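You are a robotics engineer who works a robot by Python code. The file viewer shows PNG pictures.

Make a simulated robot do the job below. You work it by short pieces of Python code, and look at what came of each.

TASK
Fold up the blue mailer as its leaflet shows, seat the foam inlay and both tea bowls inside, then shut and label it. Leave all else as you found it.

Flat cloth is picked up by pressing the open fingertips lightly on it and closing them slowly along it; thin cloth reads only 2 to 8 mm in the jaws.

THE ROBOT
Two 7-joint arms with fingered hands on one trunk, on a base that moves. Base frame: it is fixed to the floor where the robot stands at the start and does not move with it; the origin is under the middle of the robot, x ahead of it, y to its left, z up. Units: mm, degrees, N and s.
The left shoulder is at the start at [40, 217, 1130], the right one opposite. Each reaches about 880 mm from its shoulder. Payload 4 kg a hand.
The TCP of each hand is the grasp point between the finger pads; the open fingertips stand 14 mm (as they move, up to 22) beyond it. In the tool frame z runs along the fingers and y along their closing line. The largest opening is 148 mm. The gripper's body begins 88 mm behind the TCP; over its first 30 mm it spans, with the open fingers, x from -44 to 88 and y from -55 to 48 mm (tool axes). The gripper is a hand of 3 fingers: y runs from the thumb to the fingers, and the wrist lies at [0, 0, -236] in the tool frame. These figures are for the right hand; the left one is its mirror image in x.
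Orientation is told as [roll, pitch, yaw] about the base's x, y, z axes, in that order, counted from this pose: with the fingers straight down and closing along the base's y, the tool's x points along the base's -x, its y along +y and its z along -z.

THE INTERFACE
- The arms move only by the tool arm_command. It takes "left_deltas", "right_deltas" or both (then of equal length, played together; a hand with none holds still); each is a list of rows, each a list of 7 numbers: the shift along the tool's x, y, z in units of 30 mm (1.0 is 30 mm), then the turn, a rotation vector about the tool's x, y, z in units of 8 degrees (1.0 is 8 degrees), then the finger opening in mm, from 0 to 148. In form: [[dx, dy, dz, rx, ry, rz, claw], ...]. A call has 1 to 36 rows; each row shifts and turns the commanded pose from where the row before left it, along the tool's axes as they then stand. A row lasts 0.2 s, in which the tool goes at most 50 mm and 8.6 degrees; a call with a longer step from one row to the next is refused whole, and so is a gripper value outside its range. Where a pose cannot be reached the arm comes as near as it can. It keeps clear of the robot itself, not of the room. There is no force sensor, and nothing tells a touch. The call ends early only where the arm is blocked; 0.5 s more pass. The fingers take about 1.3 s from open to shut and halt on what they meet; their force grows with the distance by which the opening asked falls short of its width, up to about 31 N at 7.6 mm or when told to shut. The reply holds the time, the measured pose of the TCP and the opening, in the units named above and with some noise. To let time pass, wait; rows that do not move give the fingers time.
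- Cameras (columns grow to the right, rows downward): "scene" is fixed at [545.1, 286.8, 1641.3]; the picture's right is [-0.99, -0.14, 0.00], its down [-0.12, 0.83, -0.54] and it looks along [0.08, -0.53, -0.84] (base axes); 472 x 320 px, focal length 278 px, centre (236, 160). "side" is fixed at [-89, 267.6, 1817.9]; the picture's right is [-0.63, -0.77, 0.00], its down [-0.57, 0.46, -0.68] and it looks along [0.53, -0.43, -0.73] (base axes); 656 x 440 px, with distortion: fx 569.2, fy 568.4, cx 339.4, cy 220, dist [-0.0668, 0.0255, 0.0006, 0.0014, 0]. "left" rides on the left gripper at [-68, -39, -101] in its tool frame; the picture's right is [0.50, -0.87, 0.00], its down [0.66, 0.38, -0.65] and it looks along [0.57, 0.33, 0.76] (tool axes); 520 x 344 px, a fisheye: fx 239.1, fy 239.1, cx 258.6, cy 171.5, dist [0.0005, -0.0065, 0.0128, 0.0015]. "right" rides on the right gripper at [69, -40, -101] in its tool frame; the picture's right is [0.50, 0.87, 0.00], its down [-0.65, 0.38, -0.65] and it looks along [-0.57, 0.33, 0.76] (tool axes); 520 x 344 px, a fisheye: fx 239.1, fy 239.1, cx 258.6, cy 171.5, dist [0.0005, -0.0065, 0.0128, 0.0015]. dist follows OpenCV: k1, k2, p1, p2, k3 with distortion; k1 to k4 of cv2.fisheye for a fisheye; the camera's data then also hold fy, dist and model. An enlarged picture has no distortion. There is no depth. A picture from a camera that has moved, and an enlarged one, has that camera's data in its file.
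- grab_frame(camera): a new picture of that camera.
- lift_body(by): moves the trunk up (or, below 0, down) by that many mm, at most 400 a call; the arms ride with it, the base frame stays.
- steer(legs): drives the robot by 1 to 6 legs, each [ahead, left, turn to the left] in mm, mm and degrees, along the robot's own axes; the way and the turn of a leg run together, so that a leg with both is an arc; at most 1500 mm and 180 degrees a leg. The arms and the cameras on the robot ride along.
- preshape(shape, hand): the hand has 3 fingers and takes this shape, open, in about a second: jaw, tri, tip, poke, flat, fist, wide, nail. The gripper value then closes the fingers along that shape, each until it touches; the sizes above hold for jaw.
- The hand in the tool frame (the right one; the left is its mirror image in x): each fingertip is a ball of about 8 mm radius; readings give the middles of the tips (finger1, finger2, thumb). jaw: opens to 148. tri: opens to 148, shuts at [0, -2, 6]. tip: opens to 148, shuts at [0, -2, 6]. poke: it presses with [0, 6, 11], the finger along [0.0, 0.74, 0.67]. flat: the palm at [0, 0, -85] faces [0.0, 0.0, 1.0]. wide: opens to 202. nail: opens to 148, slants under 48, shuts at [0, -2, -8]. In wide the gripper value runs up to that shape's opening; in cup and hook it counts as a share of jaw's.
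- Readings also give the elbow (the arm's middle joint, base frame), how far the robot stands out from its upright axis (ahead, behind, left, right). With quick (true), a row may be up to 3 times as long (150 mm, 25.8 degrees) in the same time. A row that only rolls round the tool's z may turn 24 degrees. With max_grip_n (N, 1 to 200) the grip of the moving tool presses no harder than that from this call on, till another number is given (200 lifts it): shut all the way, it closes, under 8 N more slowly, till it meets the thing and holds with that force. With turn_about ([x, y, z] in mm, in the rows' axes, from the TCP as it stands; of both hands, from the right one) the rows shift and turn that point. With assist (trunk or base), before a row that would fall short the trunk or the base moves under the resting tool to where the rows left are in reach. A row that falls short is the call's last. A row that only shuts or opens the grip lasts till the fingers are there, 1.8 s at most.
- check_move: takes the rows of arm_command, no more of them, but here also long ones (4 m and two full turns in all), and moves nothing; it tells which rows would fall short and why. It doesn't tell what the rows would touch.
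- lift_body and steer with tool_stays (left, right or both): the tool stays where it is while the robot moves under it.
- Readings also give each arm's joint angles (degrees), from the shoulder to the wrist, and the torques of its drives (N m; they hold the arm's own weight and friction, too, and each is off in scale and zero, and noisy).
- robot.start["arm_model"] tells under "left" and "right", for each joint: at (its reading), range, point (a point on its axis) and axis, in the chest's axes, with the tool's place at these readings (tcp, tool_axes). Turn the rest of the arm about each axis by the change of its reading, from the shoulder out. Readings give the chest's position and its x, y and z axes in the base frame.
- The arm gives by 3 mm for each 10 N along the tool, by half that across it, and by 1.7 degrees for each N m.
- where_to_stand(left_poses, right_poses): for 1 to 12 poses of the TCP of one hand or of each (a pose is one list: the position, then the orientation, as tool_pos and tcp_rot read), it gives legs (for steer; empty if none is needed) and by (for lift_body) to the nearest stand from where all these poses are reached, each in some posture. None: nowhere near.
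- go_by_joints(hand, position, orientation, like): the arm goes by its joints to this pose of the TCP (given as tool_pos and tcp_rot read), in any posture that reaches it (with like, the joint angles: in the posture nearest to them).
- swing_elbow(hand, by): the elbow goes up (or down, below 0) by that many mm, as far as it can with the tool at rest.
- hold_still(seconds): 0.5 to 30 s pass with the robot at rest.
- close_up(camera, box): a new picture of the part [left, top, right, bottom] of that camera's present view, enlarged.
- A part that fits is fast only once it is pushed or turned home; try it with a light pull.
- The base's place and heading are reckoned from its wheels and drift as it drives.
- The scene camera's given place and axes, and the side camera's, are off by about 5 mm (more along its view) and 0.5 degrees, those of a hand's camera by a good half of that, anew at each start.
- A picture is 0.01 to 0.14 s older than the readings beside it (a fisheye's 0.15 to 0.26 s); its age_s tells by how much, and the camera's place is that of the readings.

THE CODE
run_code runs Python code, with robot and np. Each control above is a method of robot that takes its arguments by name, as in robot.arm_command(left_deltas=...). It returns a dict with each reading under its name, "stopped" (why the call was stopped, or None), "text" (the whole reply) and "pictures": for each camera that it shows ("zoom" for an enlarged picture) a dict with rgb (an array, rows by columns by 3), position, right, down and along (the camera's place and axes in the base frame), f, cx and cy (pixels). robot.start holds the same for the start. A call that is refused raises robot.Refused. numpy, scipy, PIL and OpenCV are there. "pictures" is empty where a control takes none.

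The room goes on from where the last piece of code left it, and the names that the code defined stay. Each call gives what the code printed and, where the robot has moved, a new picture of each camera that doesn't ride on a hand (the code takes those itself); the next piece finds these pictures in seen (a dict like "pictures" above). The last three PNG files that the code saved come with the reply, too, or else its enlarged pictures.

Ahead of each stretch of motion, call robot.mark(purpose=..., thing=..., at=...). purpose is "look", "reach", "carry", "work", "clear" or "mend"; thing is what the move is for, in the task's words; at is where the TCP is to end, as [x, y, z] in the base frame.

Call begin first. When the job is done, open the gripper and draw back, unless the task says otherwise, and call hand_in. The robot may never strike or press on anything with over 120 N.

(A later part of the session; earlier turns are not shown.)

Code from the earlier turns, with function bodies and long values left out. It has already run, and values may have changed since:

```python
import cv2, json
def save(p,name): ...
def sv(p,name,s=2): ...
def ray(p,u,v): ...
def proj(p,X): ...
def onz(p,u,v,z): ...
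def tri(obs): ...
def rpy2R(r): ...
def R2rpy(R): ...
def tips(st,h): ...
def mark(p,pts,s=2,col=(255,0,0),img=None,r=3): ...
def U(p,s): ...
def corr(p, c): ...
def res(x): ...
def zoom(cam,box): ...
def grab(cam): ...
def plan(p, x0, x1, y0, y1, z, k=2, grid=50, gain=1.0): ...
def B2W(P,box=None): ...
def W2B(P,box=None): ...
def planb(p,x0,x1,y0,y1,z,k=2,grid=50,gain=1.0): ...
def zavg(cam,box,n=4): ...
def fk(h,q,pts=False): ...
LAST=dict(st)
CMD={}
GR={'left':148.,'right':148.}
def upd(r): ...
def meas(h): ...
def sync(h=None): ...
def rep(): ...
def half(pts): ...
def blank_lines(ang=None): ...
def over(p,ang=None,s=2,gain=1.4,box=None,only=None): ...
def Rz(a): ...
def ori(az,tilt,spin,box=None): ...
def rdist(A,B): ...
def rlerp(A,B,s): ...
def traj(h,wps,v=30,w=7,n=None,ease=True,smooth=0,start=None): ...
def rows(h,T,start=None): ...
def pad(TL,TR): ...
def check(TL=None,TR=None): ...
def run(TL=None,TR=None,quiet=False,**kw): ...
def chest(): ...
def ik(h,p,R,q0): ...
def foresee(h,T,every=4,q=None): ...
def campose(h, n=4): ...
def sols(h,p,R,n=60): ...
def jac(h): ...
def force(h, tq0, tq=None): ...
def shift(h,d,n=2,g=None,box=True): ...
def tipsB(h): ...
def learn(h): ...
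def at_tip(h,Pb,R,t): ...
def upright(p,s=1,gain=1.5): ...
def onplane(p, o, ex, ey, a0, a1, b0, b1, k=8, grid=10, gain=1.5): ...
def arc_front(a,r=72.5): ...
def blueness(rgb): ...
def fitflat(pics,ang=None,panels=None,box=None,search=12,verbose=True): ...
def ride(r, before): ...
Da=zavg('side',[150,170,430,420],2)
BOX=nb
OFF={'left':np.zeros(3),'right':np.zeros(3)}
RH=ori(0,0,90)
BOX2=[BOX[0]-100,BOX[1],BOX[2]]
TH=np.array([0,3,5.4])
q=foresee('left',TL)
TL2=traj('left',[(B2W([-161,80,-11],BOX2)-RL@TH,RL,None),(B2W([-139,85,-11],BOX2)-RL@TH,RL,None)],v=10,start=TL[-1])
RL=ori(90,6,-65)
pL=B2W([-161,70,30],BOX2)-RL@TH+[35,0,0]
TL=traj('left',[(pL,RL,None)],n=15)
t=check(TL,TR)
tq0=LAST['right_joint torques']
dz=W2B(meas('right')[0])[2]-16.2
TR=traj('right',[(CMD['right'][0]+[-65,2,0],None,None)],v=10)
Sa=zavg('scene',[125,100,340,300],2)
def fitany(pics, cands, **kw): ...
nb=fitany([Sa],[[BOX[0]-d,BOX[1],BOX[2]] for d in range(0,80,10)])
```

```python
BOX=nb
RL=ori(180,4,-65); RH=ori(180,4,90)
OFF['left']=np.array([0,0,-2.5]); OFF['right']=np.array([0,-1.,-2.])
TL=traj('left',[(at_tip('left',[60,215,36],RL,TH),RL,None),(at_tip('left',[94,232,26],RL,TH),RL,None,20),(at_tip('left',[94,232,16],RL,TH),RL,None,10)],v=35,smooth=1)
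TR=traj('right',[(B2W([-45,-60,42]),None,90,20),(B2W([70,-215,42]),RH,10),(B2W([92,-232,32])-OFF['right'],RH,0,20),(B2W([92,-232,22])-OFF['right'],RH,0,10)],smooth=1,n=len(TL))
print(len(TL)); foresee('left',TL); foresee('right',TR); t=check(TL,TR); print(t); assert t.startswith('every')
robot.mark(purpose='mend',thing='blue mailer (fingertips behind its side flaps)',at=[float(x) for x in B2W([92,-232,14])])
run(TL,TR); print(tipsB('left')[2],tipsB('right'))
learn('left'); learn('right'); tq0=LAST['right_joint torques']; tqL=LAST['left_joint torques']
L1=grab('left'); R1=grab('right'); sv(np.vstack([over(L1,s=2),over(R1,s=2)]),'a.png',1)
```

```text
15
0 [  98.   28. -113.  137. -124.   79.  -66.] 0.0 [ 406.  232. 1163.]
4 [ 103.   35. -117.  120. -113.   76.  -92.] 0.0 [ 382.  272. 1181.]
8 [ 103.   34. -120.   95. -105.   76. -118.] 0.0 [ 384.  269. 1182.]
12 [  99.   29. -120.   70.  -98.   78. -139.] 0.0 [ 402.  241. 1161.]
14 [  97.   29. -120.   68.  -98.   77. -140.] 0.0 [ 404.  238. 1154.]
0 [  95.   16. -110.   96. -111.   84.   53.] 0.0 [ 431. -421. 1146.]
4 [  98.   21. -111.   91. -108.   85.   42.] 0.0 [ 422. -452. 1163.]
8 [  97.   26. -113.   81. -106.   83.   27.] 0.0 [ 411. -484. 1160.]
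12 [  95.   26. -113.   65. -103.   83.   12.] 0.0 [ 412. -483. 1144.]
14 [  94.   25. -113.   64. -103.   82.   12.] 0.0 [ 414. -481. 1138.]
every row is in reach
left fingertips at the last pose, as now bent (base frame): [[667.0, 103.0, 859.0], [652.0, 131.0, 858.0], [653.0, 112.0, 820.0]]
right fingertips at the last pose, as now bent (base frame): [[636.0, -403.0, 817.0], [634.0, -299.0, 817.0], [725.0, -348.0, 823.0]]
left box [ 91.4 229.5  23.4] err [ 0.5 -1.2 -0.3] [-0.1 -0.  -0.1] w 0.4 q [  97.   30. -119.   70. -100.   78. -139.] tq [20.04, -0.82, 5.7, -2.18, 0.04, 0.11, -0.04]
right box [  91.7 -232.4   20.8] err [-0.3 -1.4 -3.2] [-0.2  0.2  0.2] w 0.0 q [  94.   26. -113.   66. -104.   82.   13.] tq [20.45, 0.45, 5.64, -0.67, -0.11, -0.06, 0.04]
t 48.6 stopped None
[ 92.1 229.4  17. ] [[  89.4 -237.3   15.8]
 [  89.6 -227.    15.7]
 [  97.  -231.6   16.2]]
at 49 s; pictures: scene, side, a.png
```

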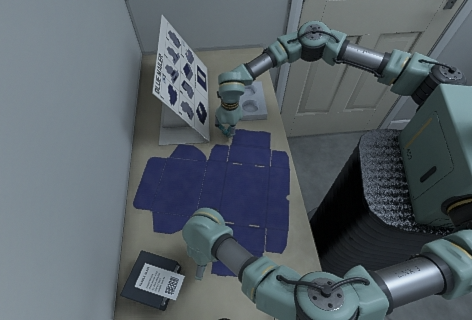

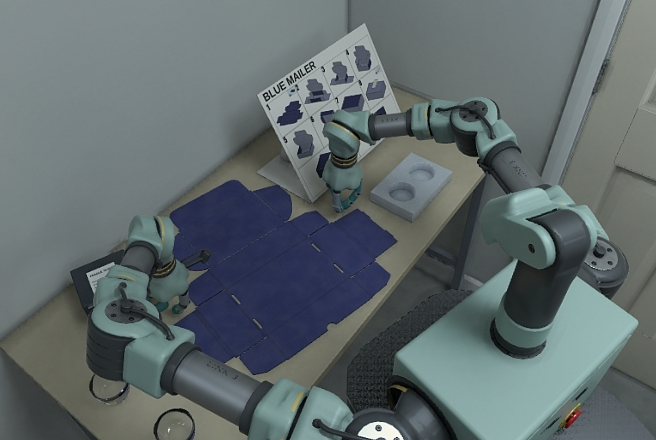

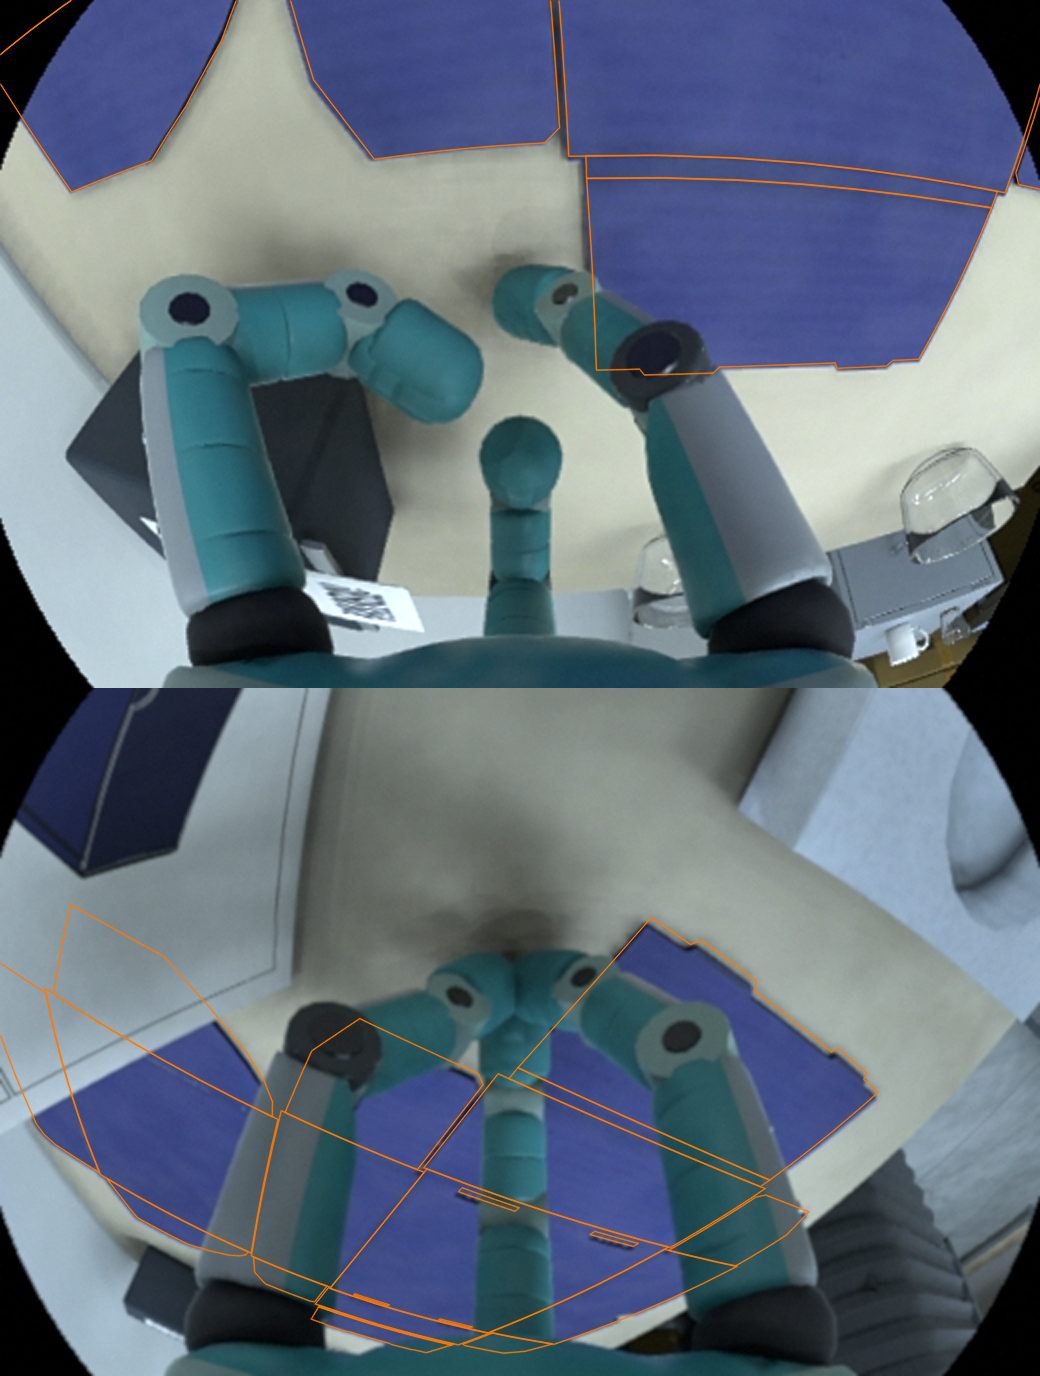

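```python
def rel(h,ds,v=10,**kw):
    p=CMD[h][0].copy(); W=[]
    for d in ds:
        p=p+Rz(BOX[2])@np.array(d[:3],float); W.append((p.copy(),None,None,d[3] if len(d)>3 else v))
    return traj(h,W,v=v,**kw)
robot.mark(purpose='work',thing='blue mailer (push its front wall over the table edge)',at=[float(x) for x in B2W([-15,-232,13])])
run(rel('left',[(-4,0,-12)],n=3),rel('right',[(-1.5,0,-10.5)],n=3),quiet=True)
print(tipsB('left')[2],tipsB('right'),force('left',tqL),force('right',tq0))
run(rel('left',[(-71,0,0)],n=9),rel('right',[(-71,0,-1)],n=9))
print(tipsB('left')[2],tipsB('right'),force('left',tqL),force('right',tq0))
Sa=zavg('scene',[125,100,340,300],2)
nb=fitany([Sa],[[BOX[0]-d,BOX[1],BOX[2]] for d in range(0,80,10)])
sv(over(Sa,s=2.5,box=nb),'a.png',1)
```

```text
[ 88.7 228.4   6.1] [[  88.3 -237.2    6.8]
 [  88.5 -226.9    6.8]
 [  95.9 -231.5    7.4]] [0.1 0.1 0.5] [ 0.1 -0.   1.1]
left box [ 17.1 230.3  12.7] err [ 1.2 -0.4  1. ] [ 0.1 -0.2 -0.2] w 0.4 q [ 100.   38. -120.   93. -108.   74. -122.] tq [16.25, -0.76, 5.11, -0.47, 0.49, 0.5, -0.05]
right box [  20.3 -231.2   12.5] err [ 0.7 -0.1  0. ] [-0.1 -0.3  0.1] w 0.0 q [  96.   35. -114.   89. -111.   79.   30.] tq [16.5, 0.73, 4.98, 0.56, 0.23, 0.36, 0.08]
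t 52.0 stopped None
[ 18.5 231.3   8.1] [[  18.  -236.1    7.4]
 [  18.2 -225.8    7.4]
 [  25.6 -230.4    8. ]] [2.3 0.8 3.5] [ 2.  -0.1  3.4]
fit [507.4, -121.38, 1.39] 263 rms 0.5
at 52 s; pictures: scene, side, a.png
```

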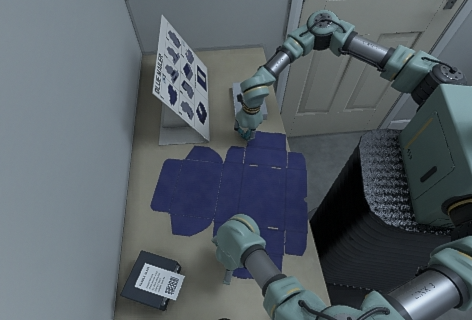

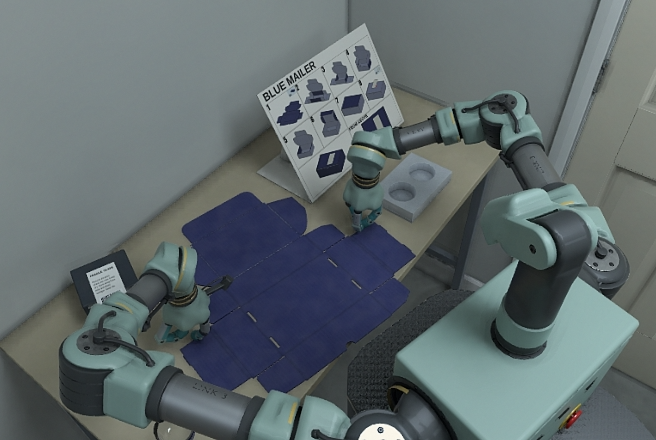

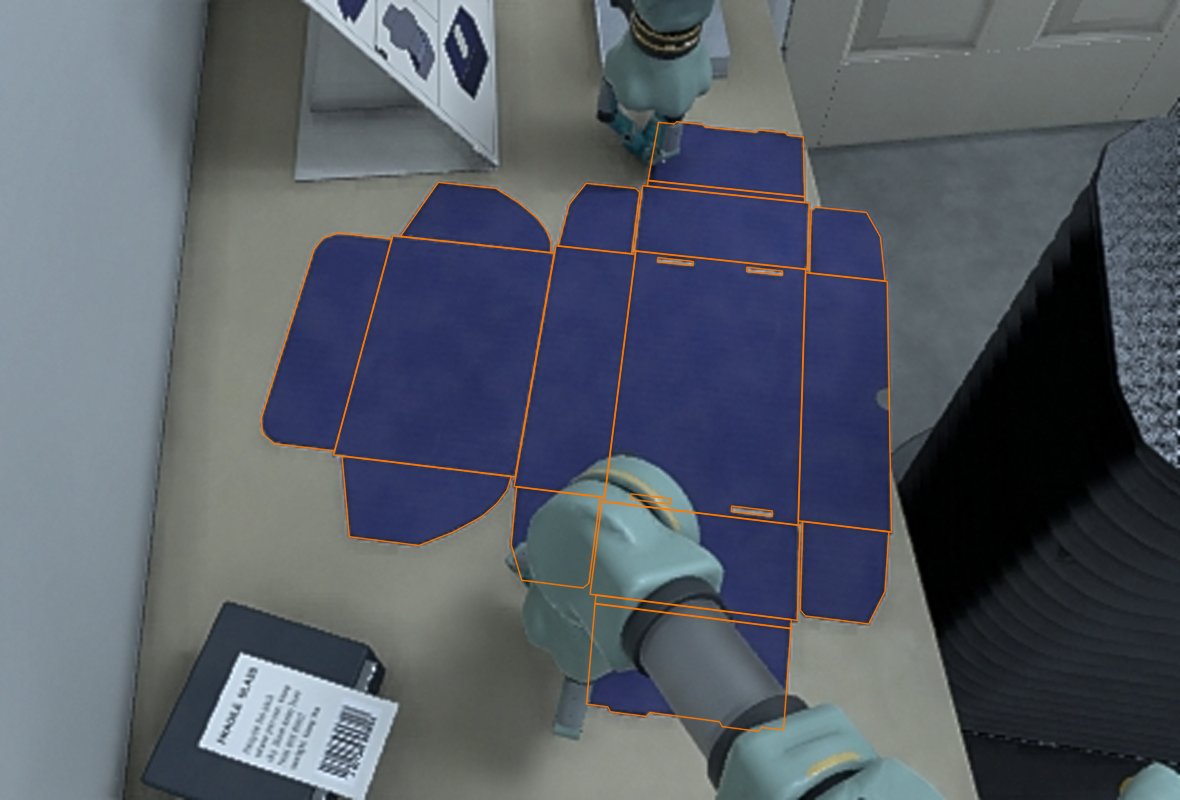

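```python
BOX=nb
def drive(leg):
    m0={h:meas(h)[0] for h in CMD}; c0=np.array(LAST['chest position'])
    r=upd(robot.steer(legs=[leg])); d=np.array(LAST['chest position'])-c0; d[2]=0
    print('chest moved',d,{h:meas(h)[0]-m0[h] for h in CMD},LAST['robot x, y, heading'],r['stopped'])
    d=np.mean([d]+[meas(h)[0]-m0[h] for h in CMD],0); d[2]=0
    for h in CMD: CMD[h]=(CMD[h][0]+d,CMD[h][1])
drive([-37,0,0]); rep()
Sa=zavg('scene',[125,100,340,300],2); Da=zavg('side',[150,170,430,420],2)
nb=fitany([Sa],[[BOX[0]-d,BOX[1],BOX[2]] for d in range(0,50,10)]); nb=fitflat([Sa,Da],box=nb); BOX=nb
L1=grab('left'); R1=grab('right'); sv(np.vstack([over(L1,s=2),over(R1,s=2)]),'a.png',1)
sv(planb(Da,-200,100,-320,250,0,2,20,1.8),'b.png',1)
print(tipsB('left')[2],tipsB('right'))
```

```text
chest moved [-38.2   0.6   0. ] {'left': array([-37.9,  -3.3,   0. ]), 'right': array([-37.1,  -1.5,   0.8])} [-1.6, -134.6, 0.2] None
left box [ 38.7 228.3  12.7] err [ 1.  -2.3  1. ] [ 0.  -0.1 -0.2] w 0.4 q [ 100.   38. -120.   93. -107.   74. -122.] tq [15.24, 0.01, 4.5, -1.12, -0.12, 0.31, 0.03]
right box [  42.3 -231.4   13.3] err [ 1.4 -0.2  0.8] [-0.1 -0.2  0.1] w 0.0 q [  96.   35. -114.   89. -111.   79.   30.] tq [15.59, 1.09, 4.77, 0.46, 0.13, 0.33, -0.01]
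t 53.4 stopped None
fit [459.64, -123.88, 2.13] 227 rms 0.51
fit [460.04, -123.78, 2.17] 443 rms 0.94
[ 89.2 228.5   7.2] [[  84.3 -236.2    8.2]
 [  84.6 -225.9    8.2]
 [  91.9 -230.6    8.8]]
at 53 s; pictures: scene, side, a.png, b.png
```

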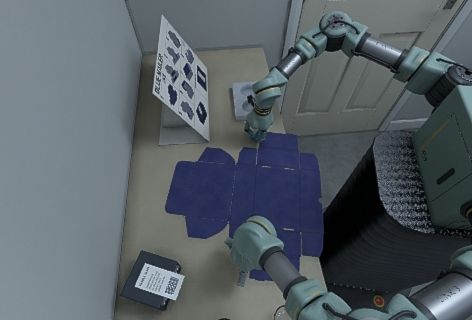

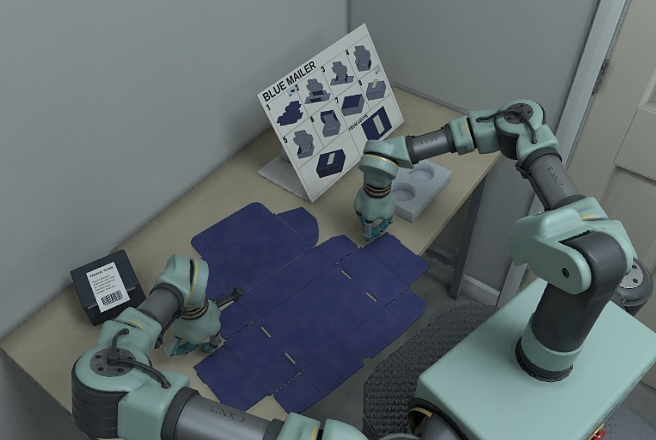

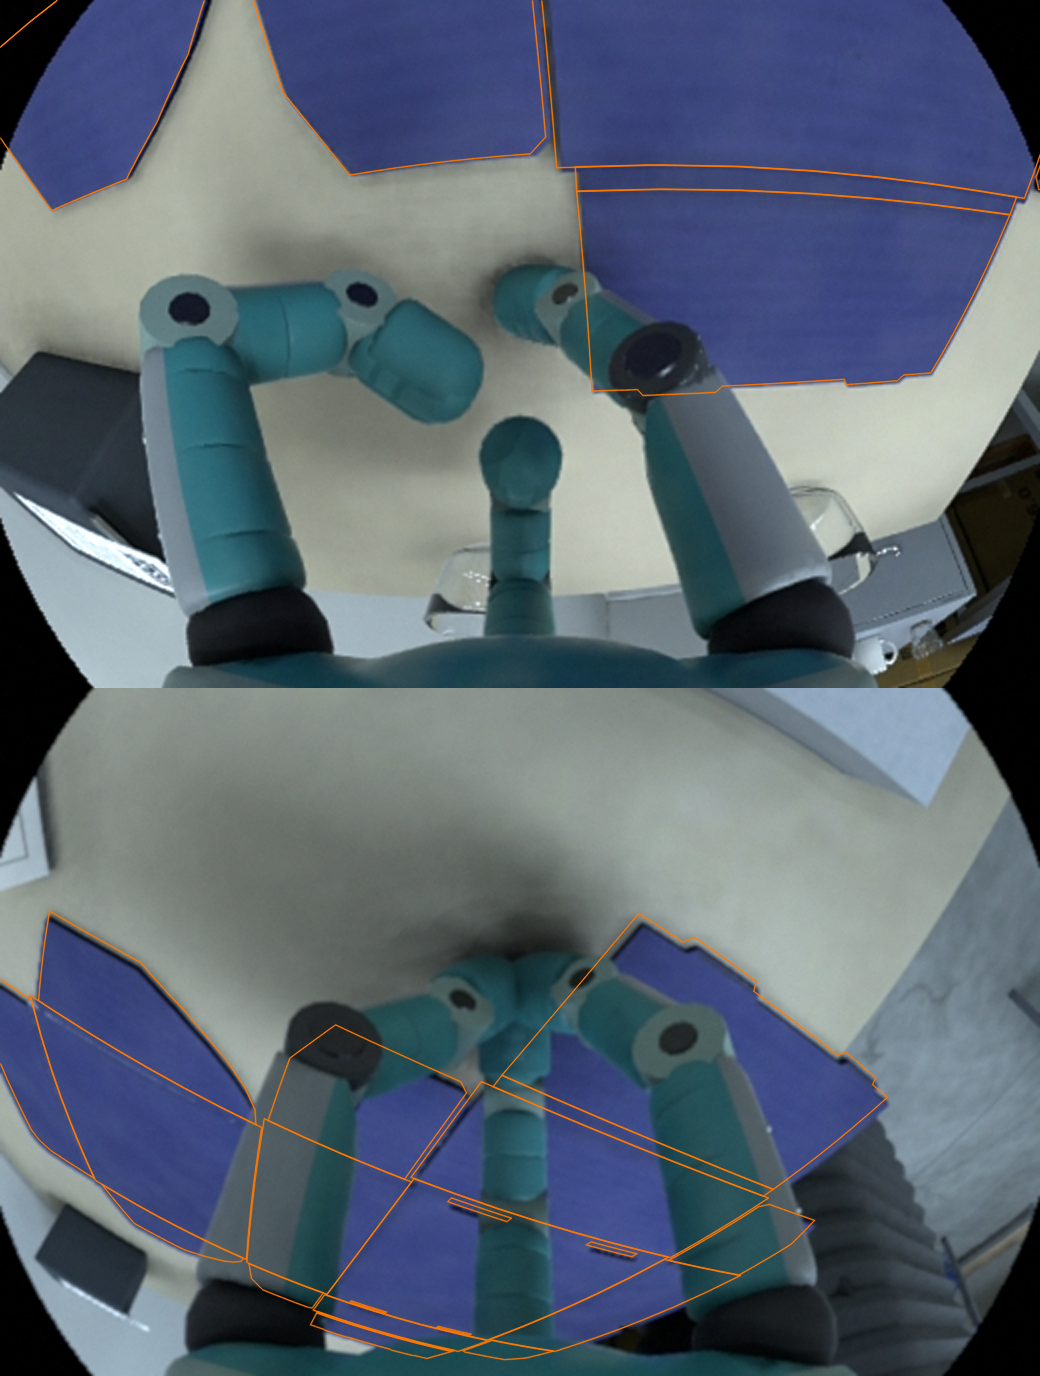

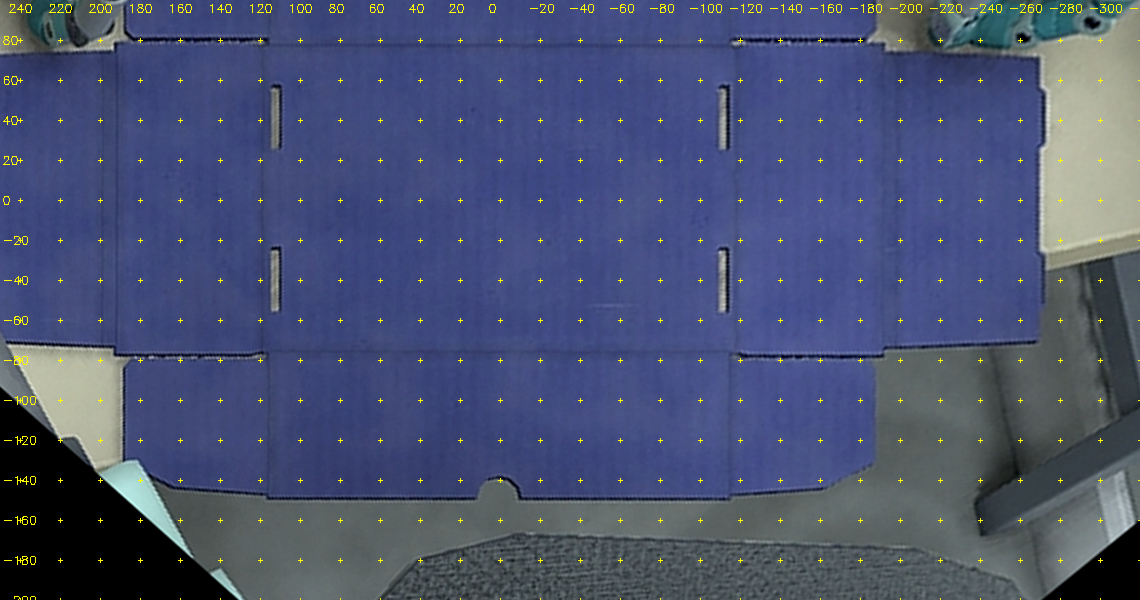

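```python
OFF['left']=np.array([1.5,-1.5,-0.3]); OFF['right']=np.array([1,-1.,-1.5])
RL=ori(90,0,-65); RH=ori(0,0,90)
TL=traj('left',[(at_tip('left',[80,222,36],CMD['left'][1],TH),None,None,20),(at_tip('left',[-160,68,34],RL,TH),RL,None),(at_tip('left',[-163,68,2],RL,TH),RL,None,14)],v=35,smooth=1)
TR=traj('right',[(B2W([80,-222,42]),None,10,20),(B2W([10,-62,38]),RH,90),(B2W([10,-62,19])-OFF['right'],RH,90,12),(B2W([10,-62,9])-OFF['right'],RH,90,5)],smooth=.8,n=len(TL))
print(len(TL)); foresee('left',TL); foresee('right',TR); t=check(TL,TR); print(t); assert t.startswith('every')
robot.mark(purpose='reach',thing='front wall of the blue mailer',at=[float(x) for x in TL[-1][0]])
run(TL,TR); print(tipsB('left')[2],tipsB('right'))
L1=grab('left'); R1=grab('right'); sv(np.vstack([over(L1,s=2),over(R1,s=2)]),'a.png',1)
```

```text
15
0 [ 100.   38. -120.   93. -107.   75. -122.] 0.0 [ 338.  288. 1165.]
4 [ 104.   38. -120.  110. -112.   78. -105.] 0.0 [ 335.  287. 1187.]
8 [ 102.   30. -116.  129. -119.   81.  -78.] 0.0 [ 360.  244. 1183.]
12 [  97.   20. -114.  137. -126.   84.  -59.] 0.0 [ 387.  182. 1156.]
14 [  95.   19. -115.  136. -129.   84.  -58.] 0.0 [ 388.  180. 1145.]
0 [  96.   35. -114.   88. -110.   79.   29.] 0.1 [ 350. -536. 1149.]
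4 [  98.   31. -112.   95. -111.   83.   37.] 0.0 [ 361. -512. 1164.]
8 [  97.   21. -110.   98. -111.   85.   49.] 0.0 [ 384. -454. 1161.]
12 [  94.   18. -110.   98. -113.   84.   52.] 0.0 [ 391. -436. 1144.]
14 [  94.   18. -110.   98. -113.   83.   53.] 0.0 [ 391. -435. 1141.]
every row is in reach
left fingertips at the last pose, as now bent (base frame): [[307.0, -71.0, 843.0], [292.0, -43.0, 843.0], [291.0, -61.0, 805.0]]
right fingertips at the last pose, as now bent (base frame): [[470.0, -189.0, 807.0], [470.0, -179.0, 807.0], [478.0, -183.0, 807.0]]
left box [-166.6   67.6    9. ] err [ 0.6 -0.6  1.3] [-0.2 -0.2 -0.5] w 0.4 q [  95.   20. -115.  138. -130.   85.  -58.] tq [15.32, 0.22, 5.44, 0.92, 0.09, 0.2, 0.0]
right box [  9.9 -60.2  16.4] err [0.8 0.8 5.9] [ 0.2 -0.2  0.1] w 89.0 q [  94.   18. -109.   99. -114.   85.   53.] tq [13.55, 0.49, 4.08, 0.49, -0.05, -0.31, -0.03]
t 56.9 stopped None
[-167.1   67.7    3.5] [[ -15.9 -107.2   11. ]
 [ -16.1  -14.5   10.9]
 [  61.8  -59.8   10.7]]
at 57 s; pictures: scene, side, a.png
```

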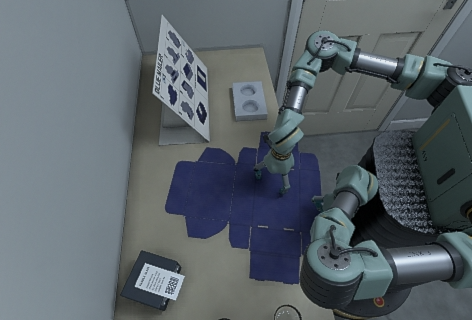

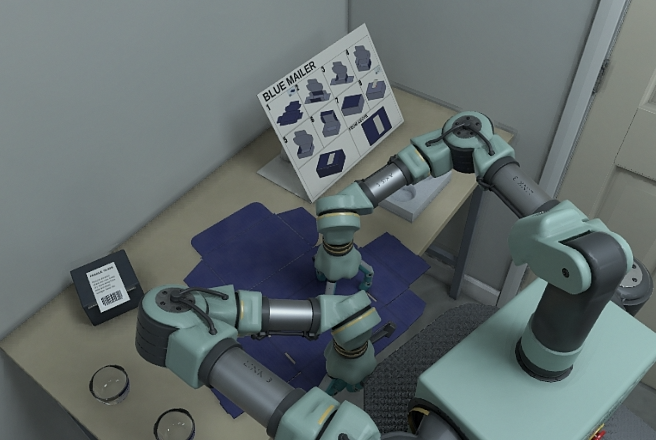

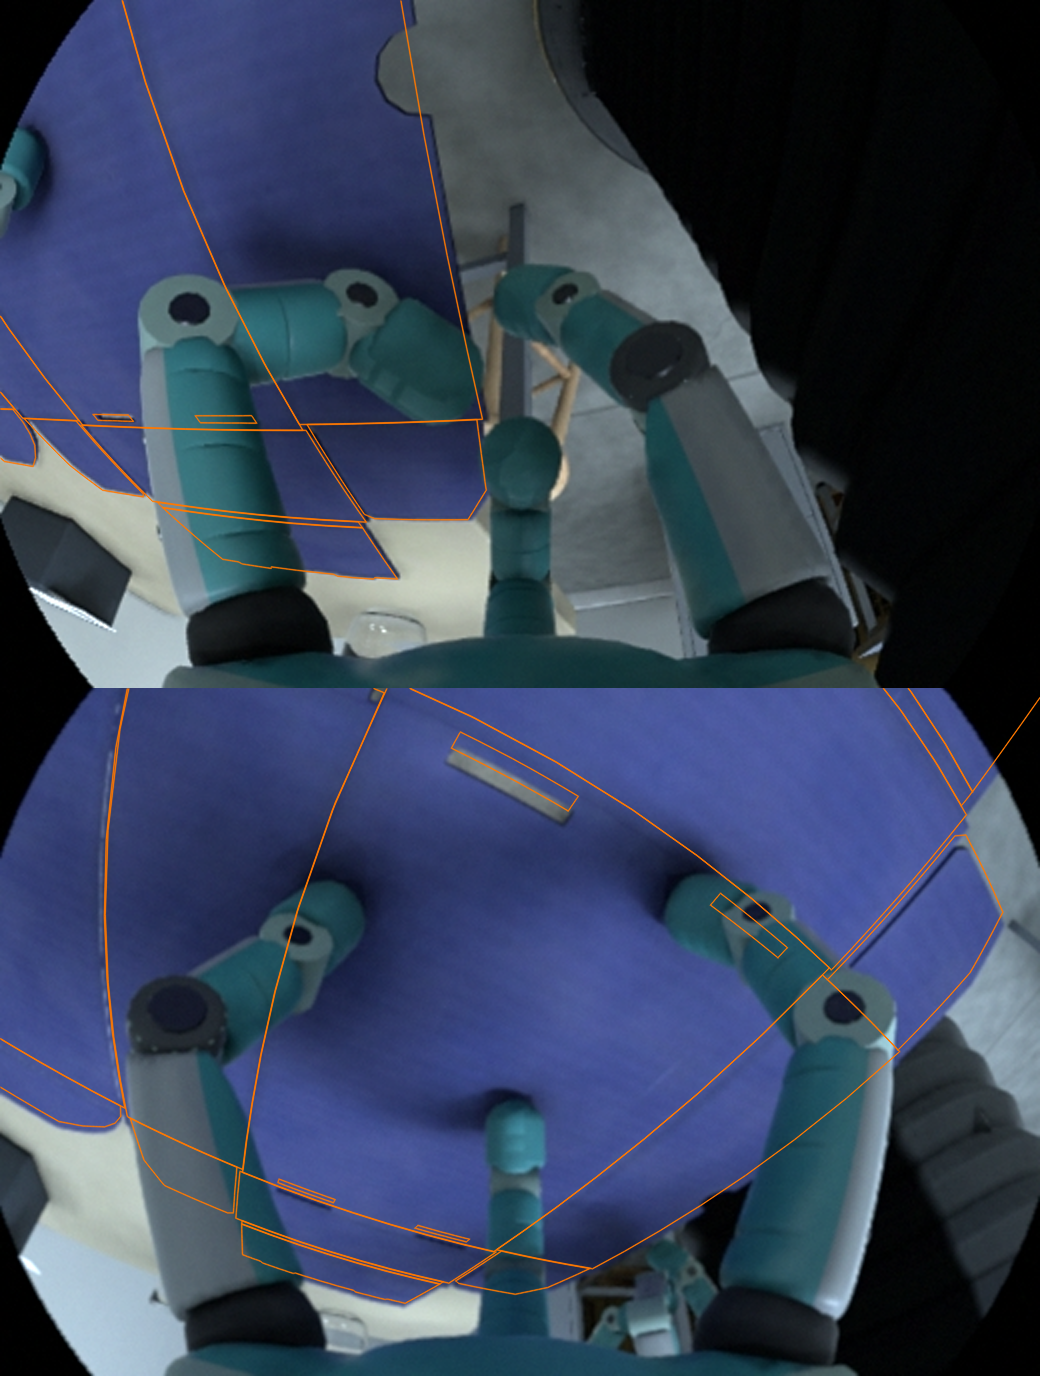

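```python
print(LAST['left_fingertips']); TH=np.array([0,1,5.4]); learn('left'); tqL=LAST['left_joint torques']
def front_pt(a,rho=62,off=10,Y=70):
    a=np.radians(a); return np.array([-76.5-rho*np.cos(a)-off*np.sin(a),Y,1+rho*np.sin(a)-off*np.cos(a)])
def fr(a):
    s=np.clip((a-25)/70,0,1); R=ori(90,18*s,-65-15*s)
    return (at_tip('left',front_pt(a,Y=68+8*s),R,TH),R,None)
TL=traj('left',[(at_tip('left',[-160,68,-12],RL,TH),RL,None),(at_tip('left',[-141,68,-13],RL,TH),RL,None)]+[fr(a) for a in range(5,51,5)],v=11,smooth=.5)
TL2=traj('left',[fr(a) for a in range(55,106,5)],v=10,start=TL[-1])
t=check(TL+TL2); print(t); assert t.startswith('every')
robot.mark(purpose='work',thing='front wall of the blue mailer',at=[float(x) for x in TL2[-1][0]])
run(TL); print(tipsB('left')[2],force('left',tqL),LAST['left_fingertips'])
L1=grab('left'); R1=grab('right'); A=dict(front=50); sv(np.vstack([over(L1,A,s=2),over(R1,A,s=2)]),'a.png',1)
```

```text
[[-16.3, 10.1, -32.3], [15.9, 8.9, -31.9], [0.3, -0.4, 5.5]]
every row is in reach
left fingertips at the last pose, as now bent (base frame): [[399.0, -51.0, 906.0], [391.0, -21.0, 896.0], [386.0, -50.0, 865.0]]
left box [-125.5   73.8   47.5] err [-0.1  2.   1.3] [-0.1 -0.2 -0.3] w 0.4 q [ 100.   29. -111.  134. -120.   78.  -75.] tq [17.71, 0.28, 6.93, -0.23, -0.28, -0.03, -0.06]
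right box [ 11.2 -58.8  16.4] err [2.1 2.3 5.9] [ 0.3 -0.1 -0.2] w 89.9 q [  94.   18. -109.   98. -114.   85.   53.] tq [13.01, 0.86, 3.34, 1.34, -0.01, 0.15, -0.12]
t 59.7 stopped None
[-126.    73.3   42. ] [-1.7  0.3 -4.9] [[-16.3, 10.1, -32.3], [15.9, 8.9, -31.9], [0.3, -0.4, 5.5]]
at 60 s; pictures: scene, side, a.png
```

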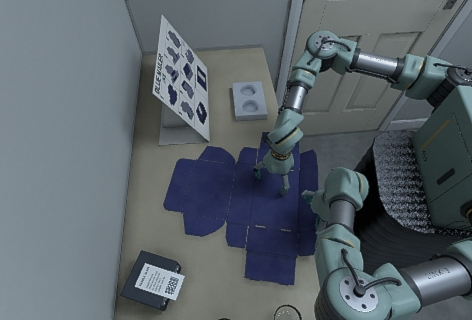

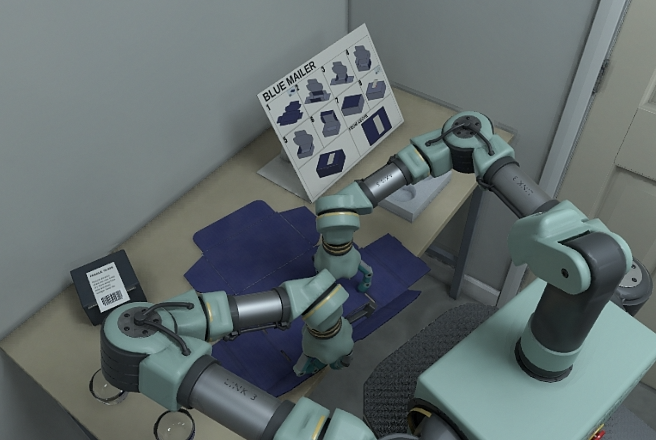

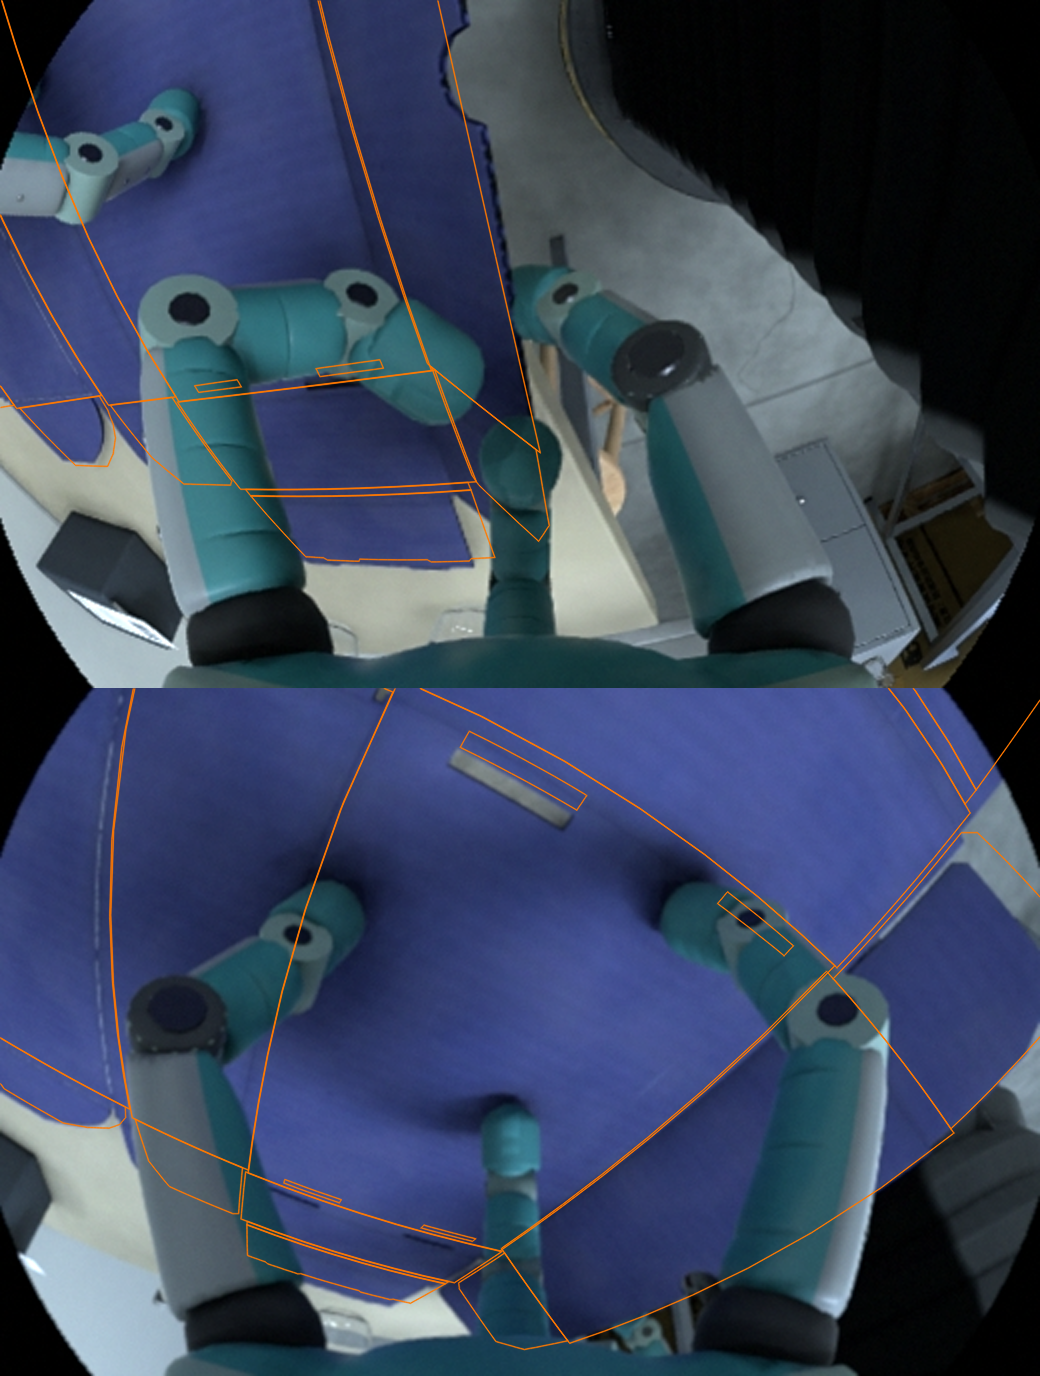

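```python
FLAT=['lid','tuck','dL','dR','eBL','eBR','sL','sR','bL','bR']
Sa=zavg('scene',[150,120,340,300],2); Da=zavg('side',[170,190,440,440],2)
for pp in([Sa],[Da],[Sa,Da]): nb=fitflat(pp,panels=FLAT,search=16)
A=dict(front=47)
sv(over(Sa,A,s=2.5,box=nb),'a.png',1); sv(over(Da,A,s=2,box=nb,gain=1.8),'b.png',1)
print(force('right',tq0))
```

```text
fit [463.82, -120.48, -0.03] 263 rms 0.52
fit [465.46, -119.39, -0.25] 159 rms 0.97
fit [464.32, -120.71, 0.03] 415 rms 1.02
[ 1.   0.1 10.7]
at 60 s; pictures: a.png, b.png
```

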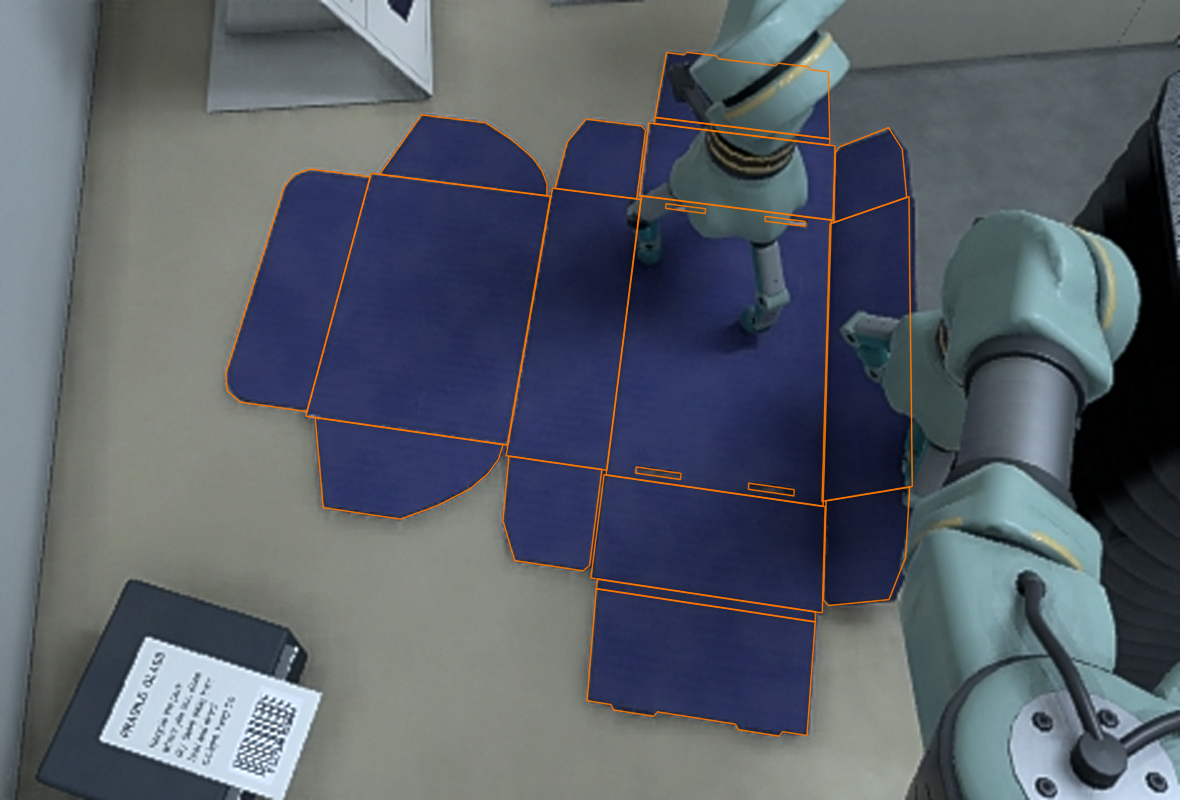

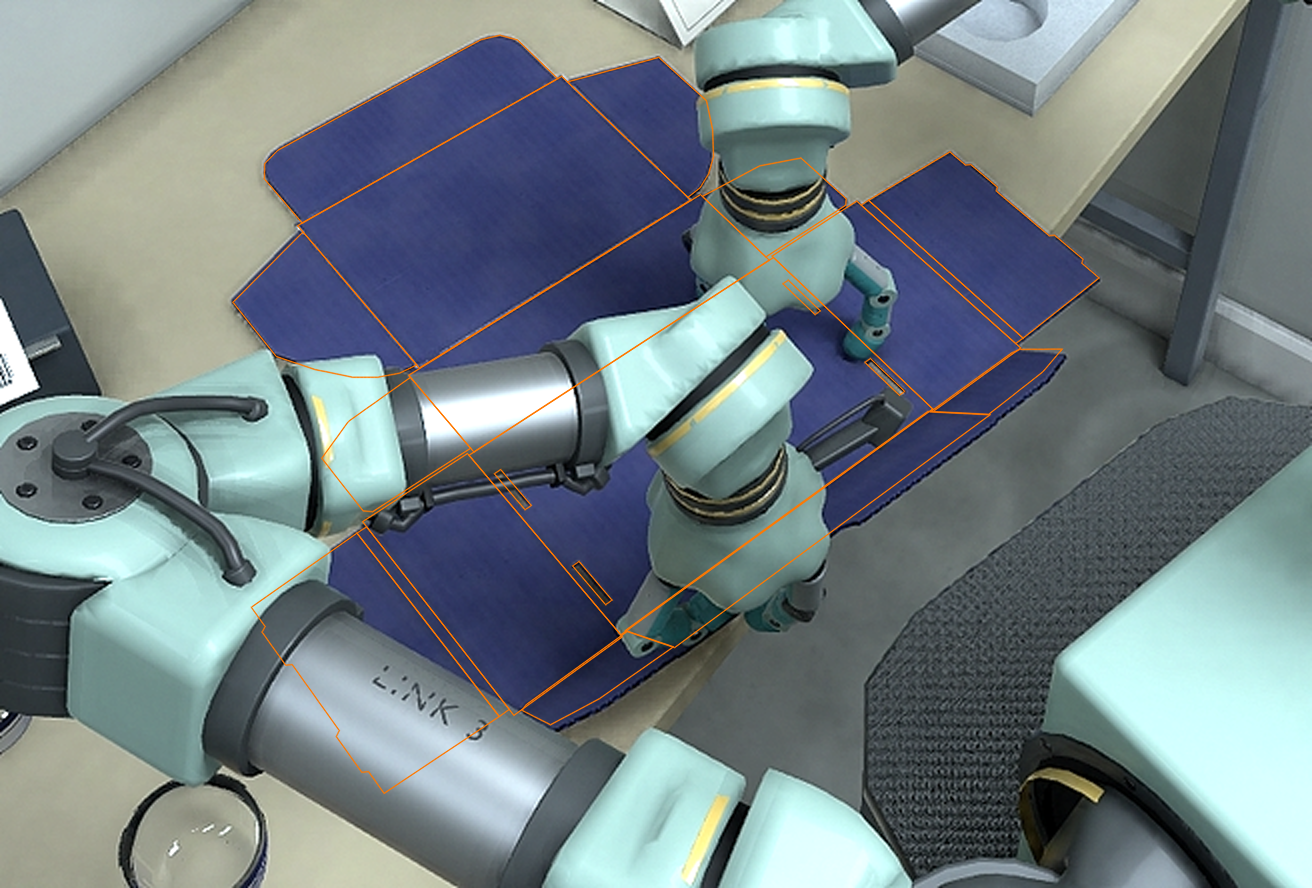

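```python
BOX=nb
print(tipsB('left')[2], W2B(CMD['left'][0]+OFF['left']+CMD['left'][1]@TH))
run(None,shift('right',[0,0,-7],2),quiet=True); print(force('right',tq0))
def fr(a,rho=60,Y=64):
    s=np.clip((a-25)/70,0,1); R=ori(90,18*s,-63-15*s)
    return (at_tip('left',front_pt(a,rho,Y=Y),R,TH),R,None)
TL=traj('left',[fr(50,66),fr(55,63)]+[fr(a) for a in range(60,111,5)],v=10,smooth=.4)
t=check(TL); print(t); assert t.startswith('every')
run(TL); print(tipsB('left')[2],force('left',tqL),force('right',tq0),LAST['left_fingertips'])
Sa=zavg('scene',[150,120,340,300],2); Da=zavg('side',[170,190,440,440],2)
nb=fitflat([Sa,Da],panels=FLAT,search=16); A=dict(front=108)
sv(over(Sa,A,s=2.5,box=nb),'a.png',1); sv(over(Da,A,s=2,box=nb,gain=1.8),'b.png',1)
```

```text
[-132.9   65.5   42. ] [-130.9   63.1   42.1]
[-1.2 -0.3 25.5]
every row is in reach
left fingertips at the last pose, as now bent (base frame): [[411.0, -57.0, 903.0], [403.0, -28.0, 893.0], [398.0, -56.0, 862.0]]
left box [-67.9  67.3  68. ] err [-1.   1.1  3.3] [-0.   0.1 -0.2] w 0.4 q [  98.   38. -108.  124. -108.   68. -103.] tq [16.78, -0.74, 7.04, -2.34, -0.52, -0.28, -0.02]
right box [  8.6 -58.9  15.6] err [ 1.6  4.8 12.1] [-0.1  0.2 -0.5] w 90.8 q [  94.   18. -109.   97. -113.   85.   52.] tq [8.51, 0.2, -0.65, 0.43, -0.57, -0.23, -0.12]
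t 63.2 stopped None
[-67.3  65.4  62.5] [-3.8  0.2 -2.5] [-1.6 -0.1 24.5] [[-16.3, 10.1, -32.3], [15.9, 8.9, -31.9], [-0.2, 0.6, 5.8]]
fit [464.29, -120.82, -0.02] 509 rms 0.94
at 63 s; pictures: scene, side, a.png, b.png
```

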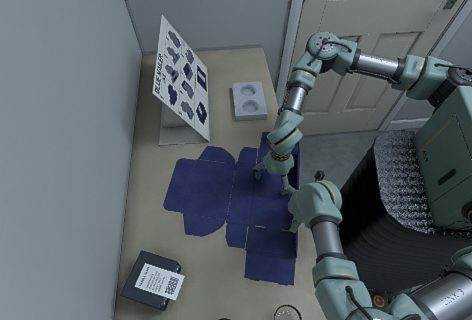

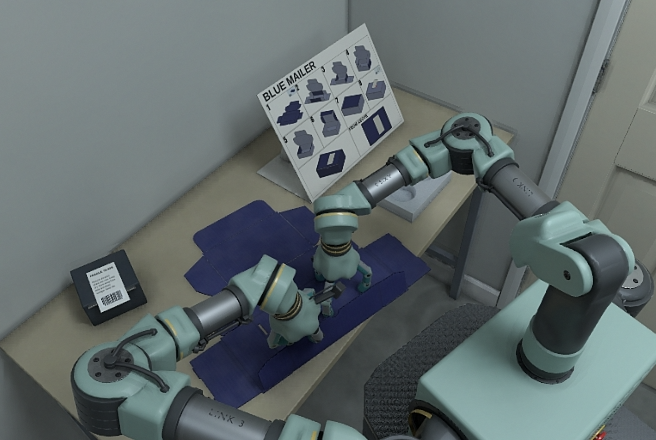

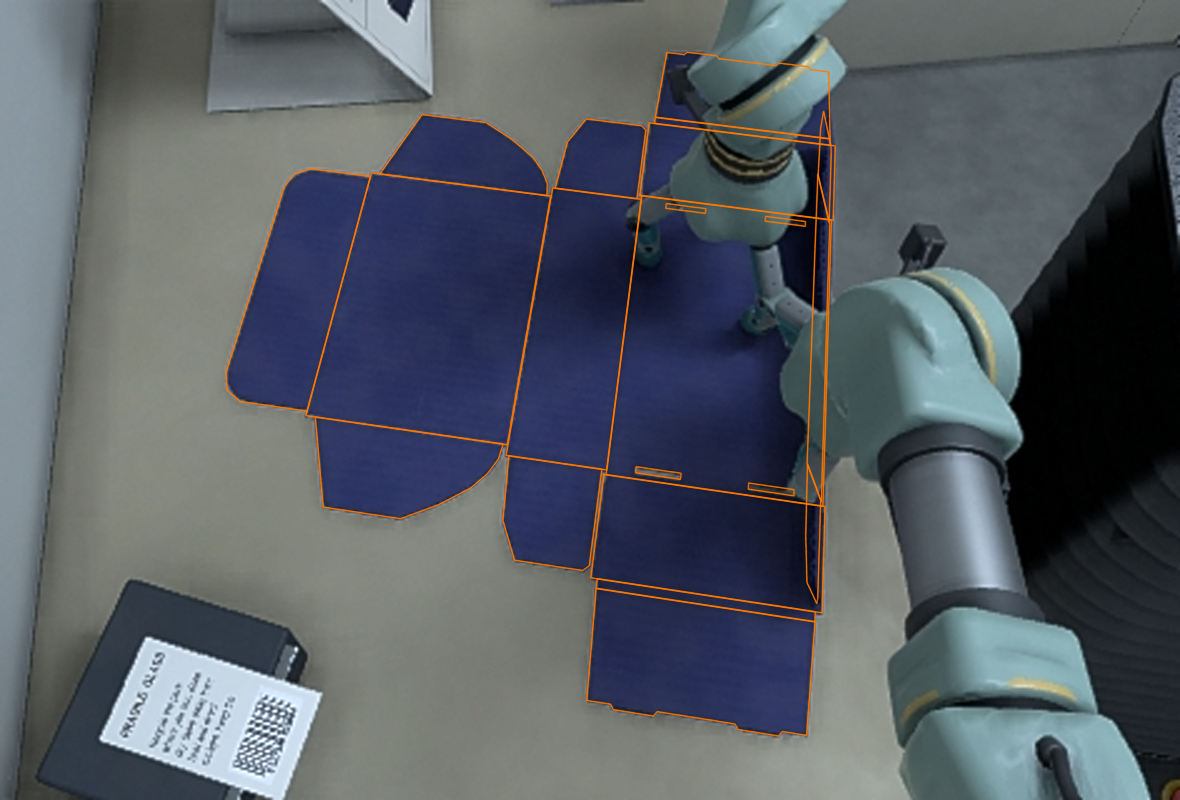

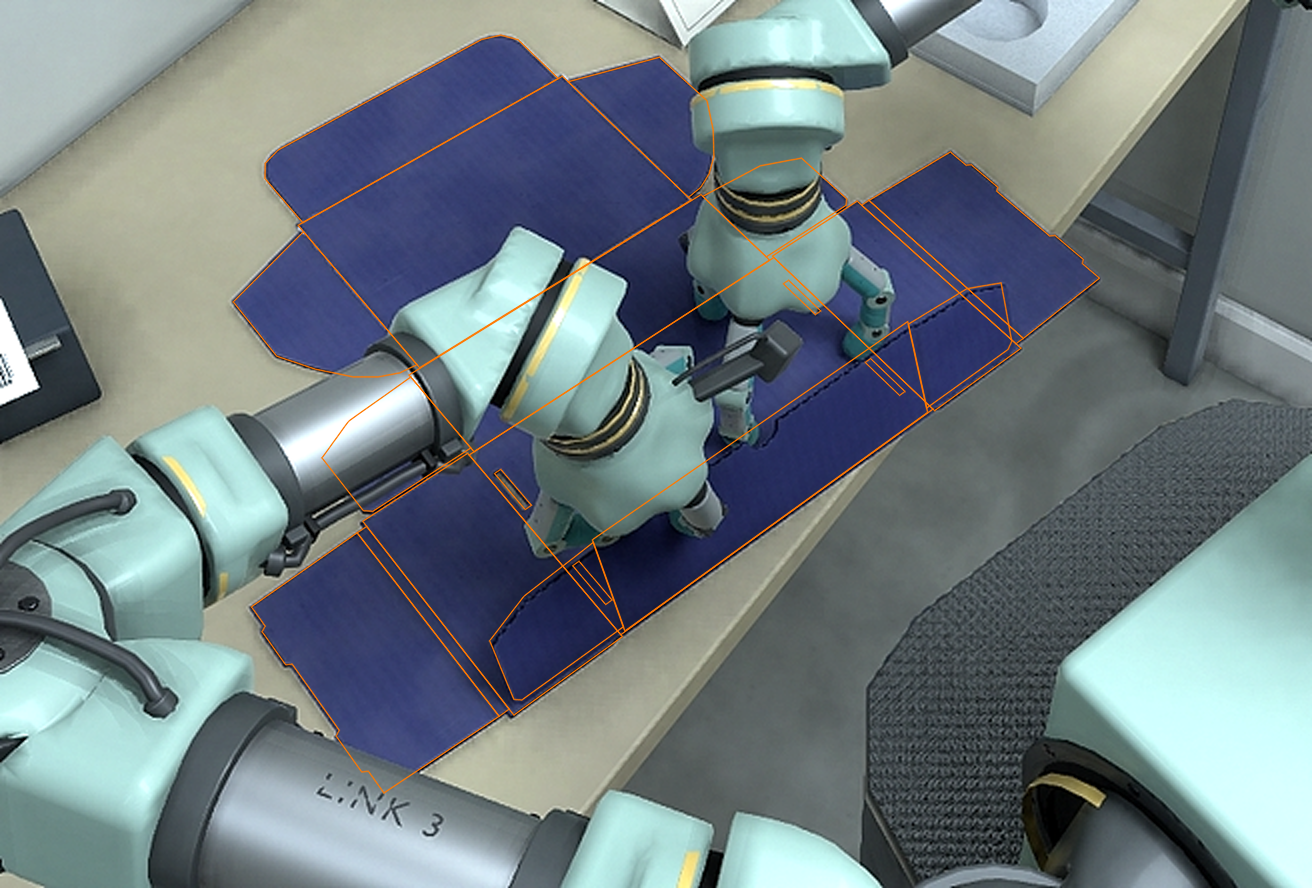

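```python
TL=traj('left',[(CMD['left'][0]+[-30,0,0],None,None)],n=4)
robot.mark(purpose='clear',thing='front wall of the blue mailer',at=[float(x) for x in TL[-1][0]])
run(TL); print(tipsB('left')[2],force('left',tqL))
def onY(p,u,v,axis,val):
    o,d=ray(p,u,v); o=W2B(o); d=Rz(BOX[2]).T@d; return o+d*(val-o[axis])/d[axis]
Da=zavg('side',[250,250,400,390],3); Sa=zavg('scene',[260,140,330,270],3)
def multi(p,key,vals,base=None,s=2,gain=1.8,only=None):
    a=over(p,False,s,gain); cols=[(255,80,0),(255,255,0),(0,255,0),(0,255,255)]
    for v,c in zip(vals,cols):
        A=dict(base or {}); A[key]=v
        for n,P in blank_lines(A).items():
            if n not in only: continue
            Q=np.vstack([np.linspace(P[i],P[(i+1)%len(P)],8) for i in range(len(P))]); q=(proj(p,B2W(Q))+.5)*s-.5
            cv2.polylines(a,[np.round(q*8).astype(np.int32)],True,c,1,cv2.LINE_AA,3)
    return a
sv(multi(Da,'front',[70,80,90],only=['front','eFL','eFR']),'a.png',1)
```

```text
left box [-96.4  66.3  66.6] err [0.5 0.1 1.9] [ 0.  -0.1 -0.2] w 0.4 q [  99.   38. -109.  130. -112.   67.  -96.] tq [15.22, -0.38, 6.6, -0.59, -0.15, -0.22, -0.02]
right box [  8.9 -59.3  15.7] err [ 1.9  4.4 12.2] [ 0.2  0.3 -0.3] w 91.1 q [  94.   18. -109.   97. -113.   85.   52.] tq [7.83, 0.98, -0.61, 0.94, -0.54, -0.28, -0.15]
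t 64.4 stopped None
[-96.   64.9  62.3] [-1.5  1.5 -0.8]
at 65 s; pictures: scene, side, a.png
```

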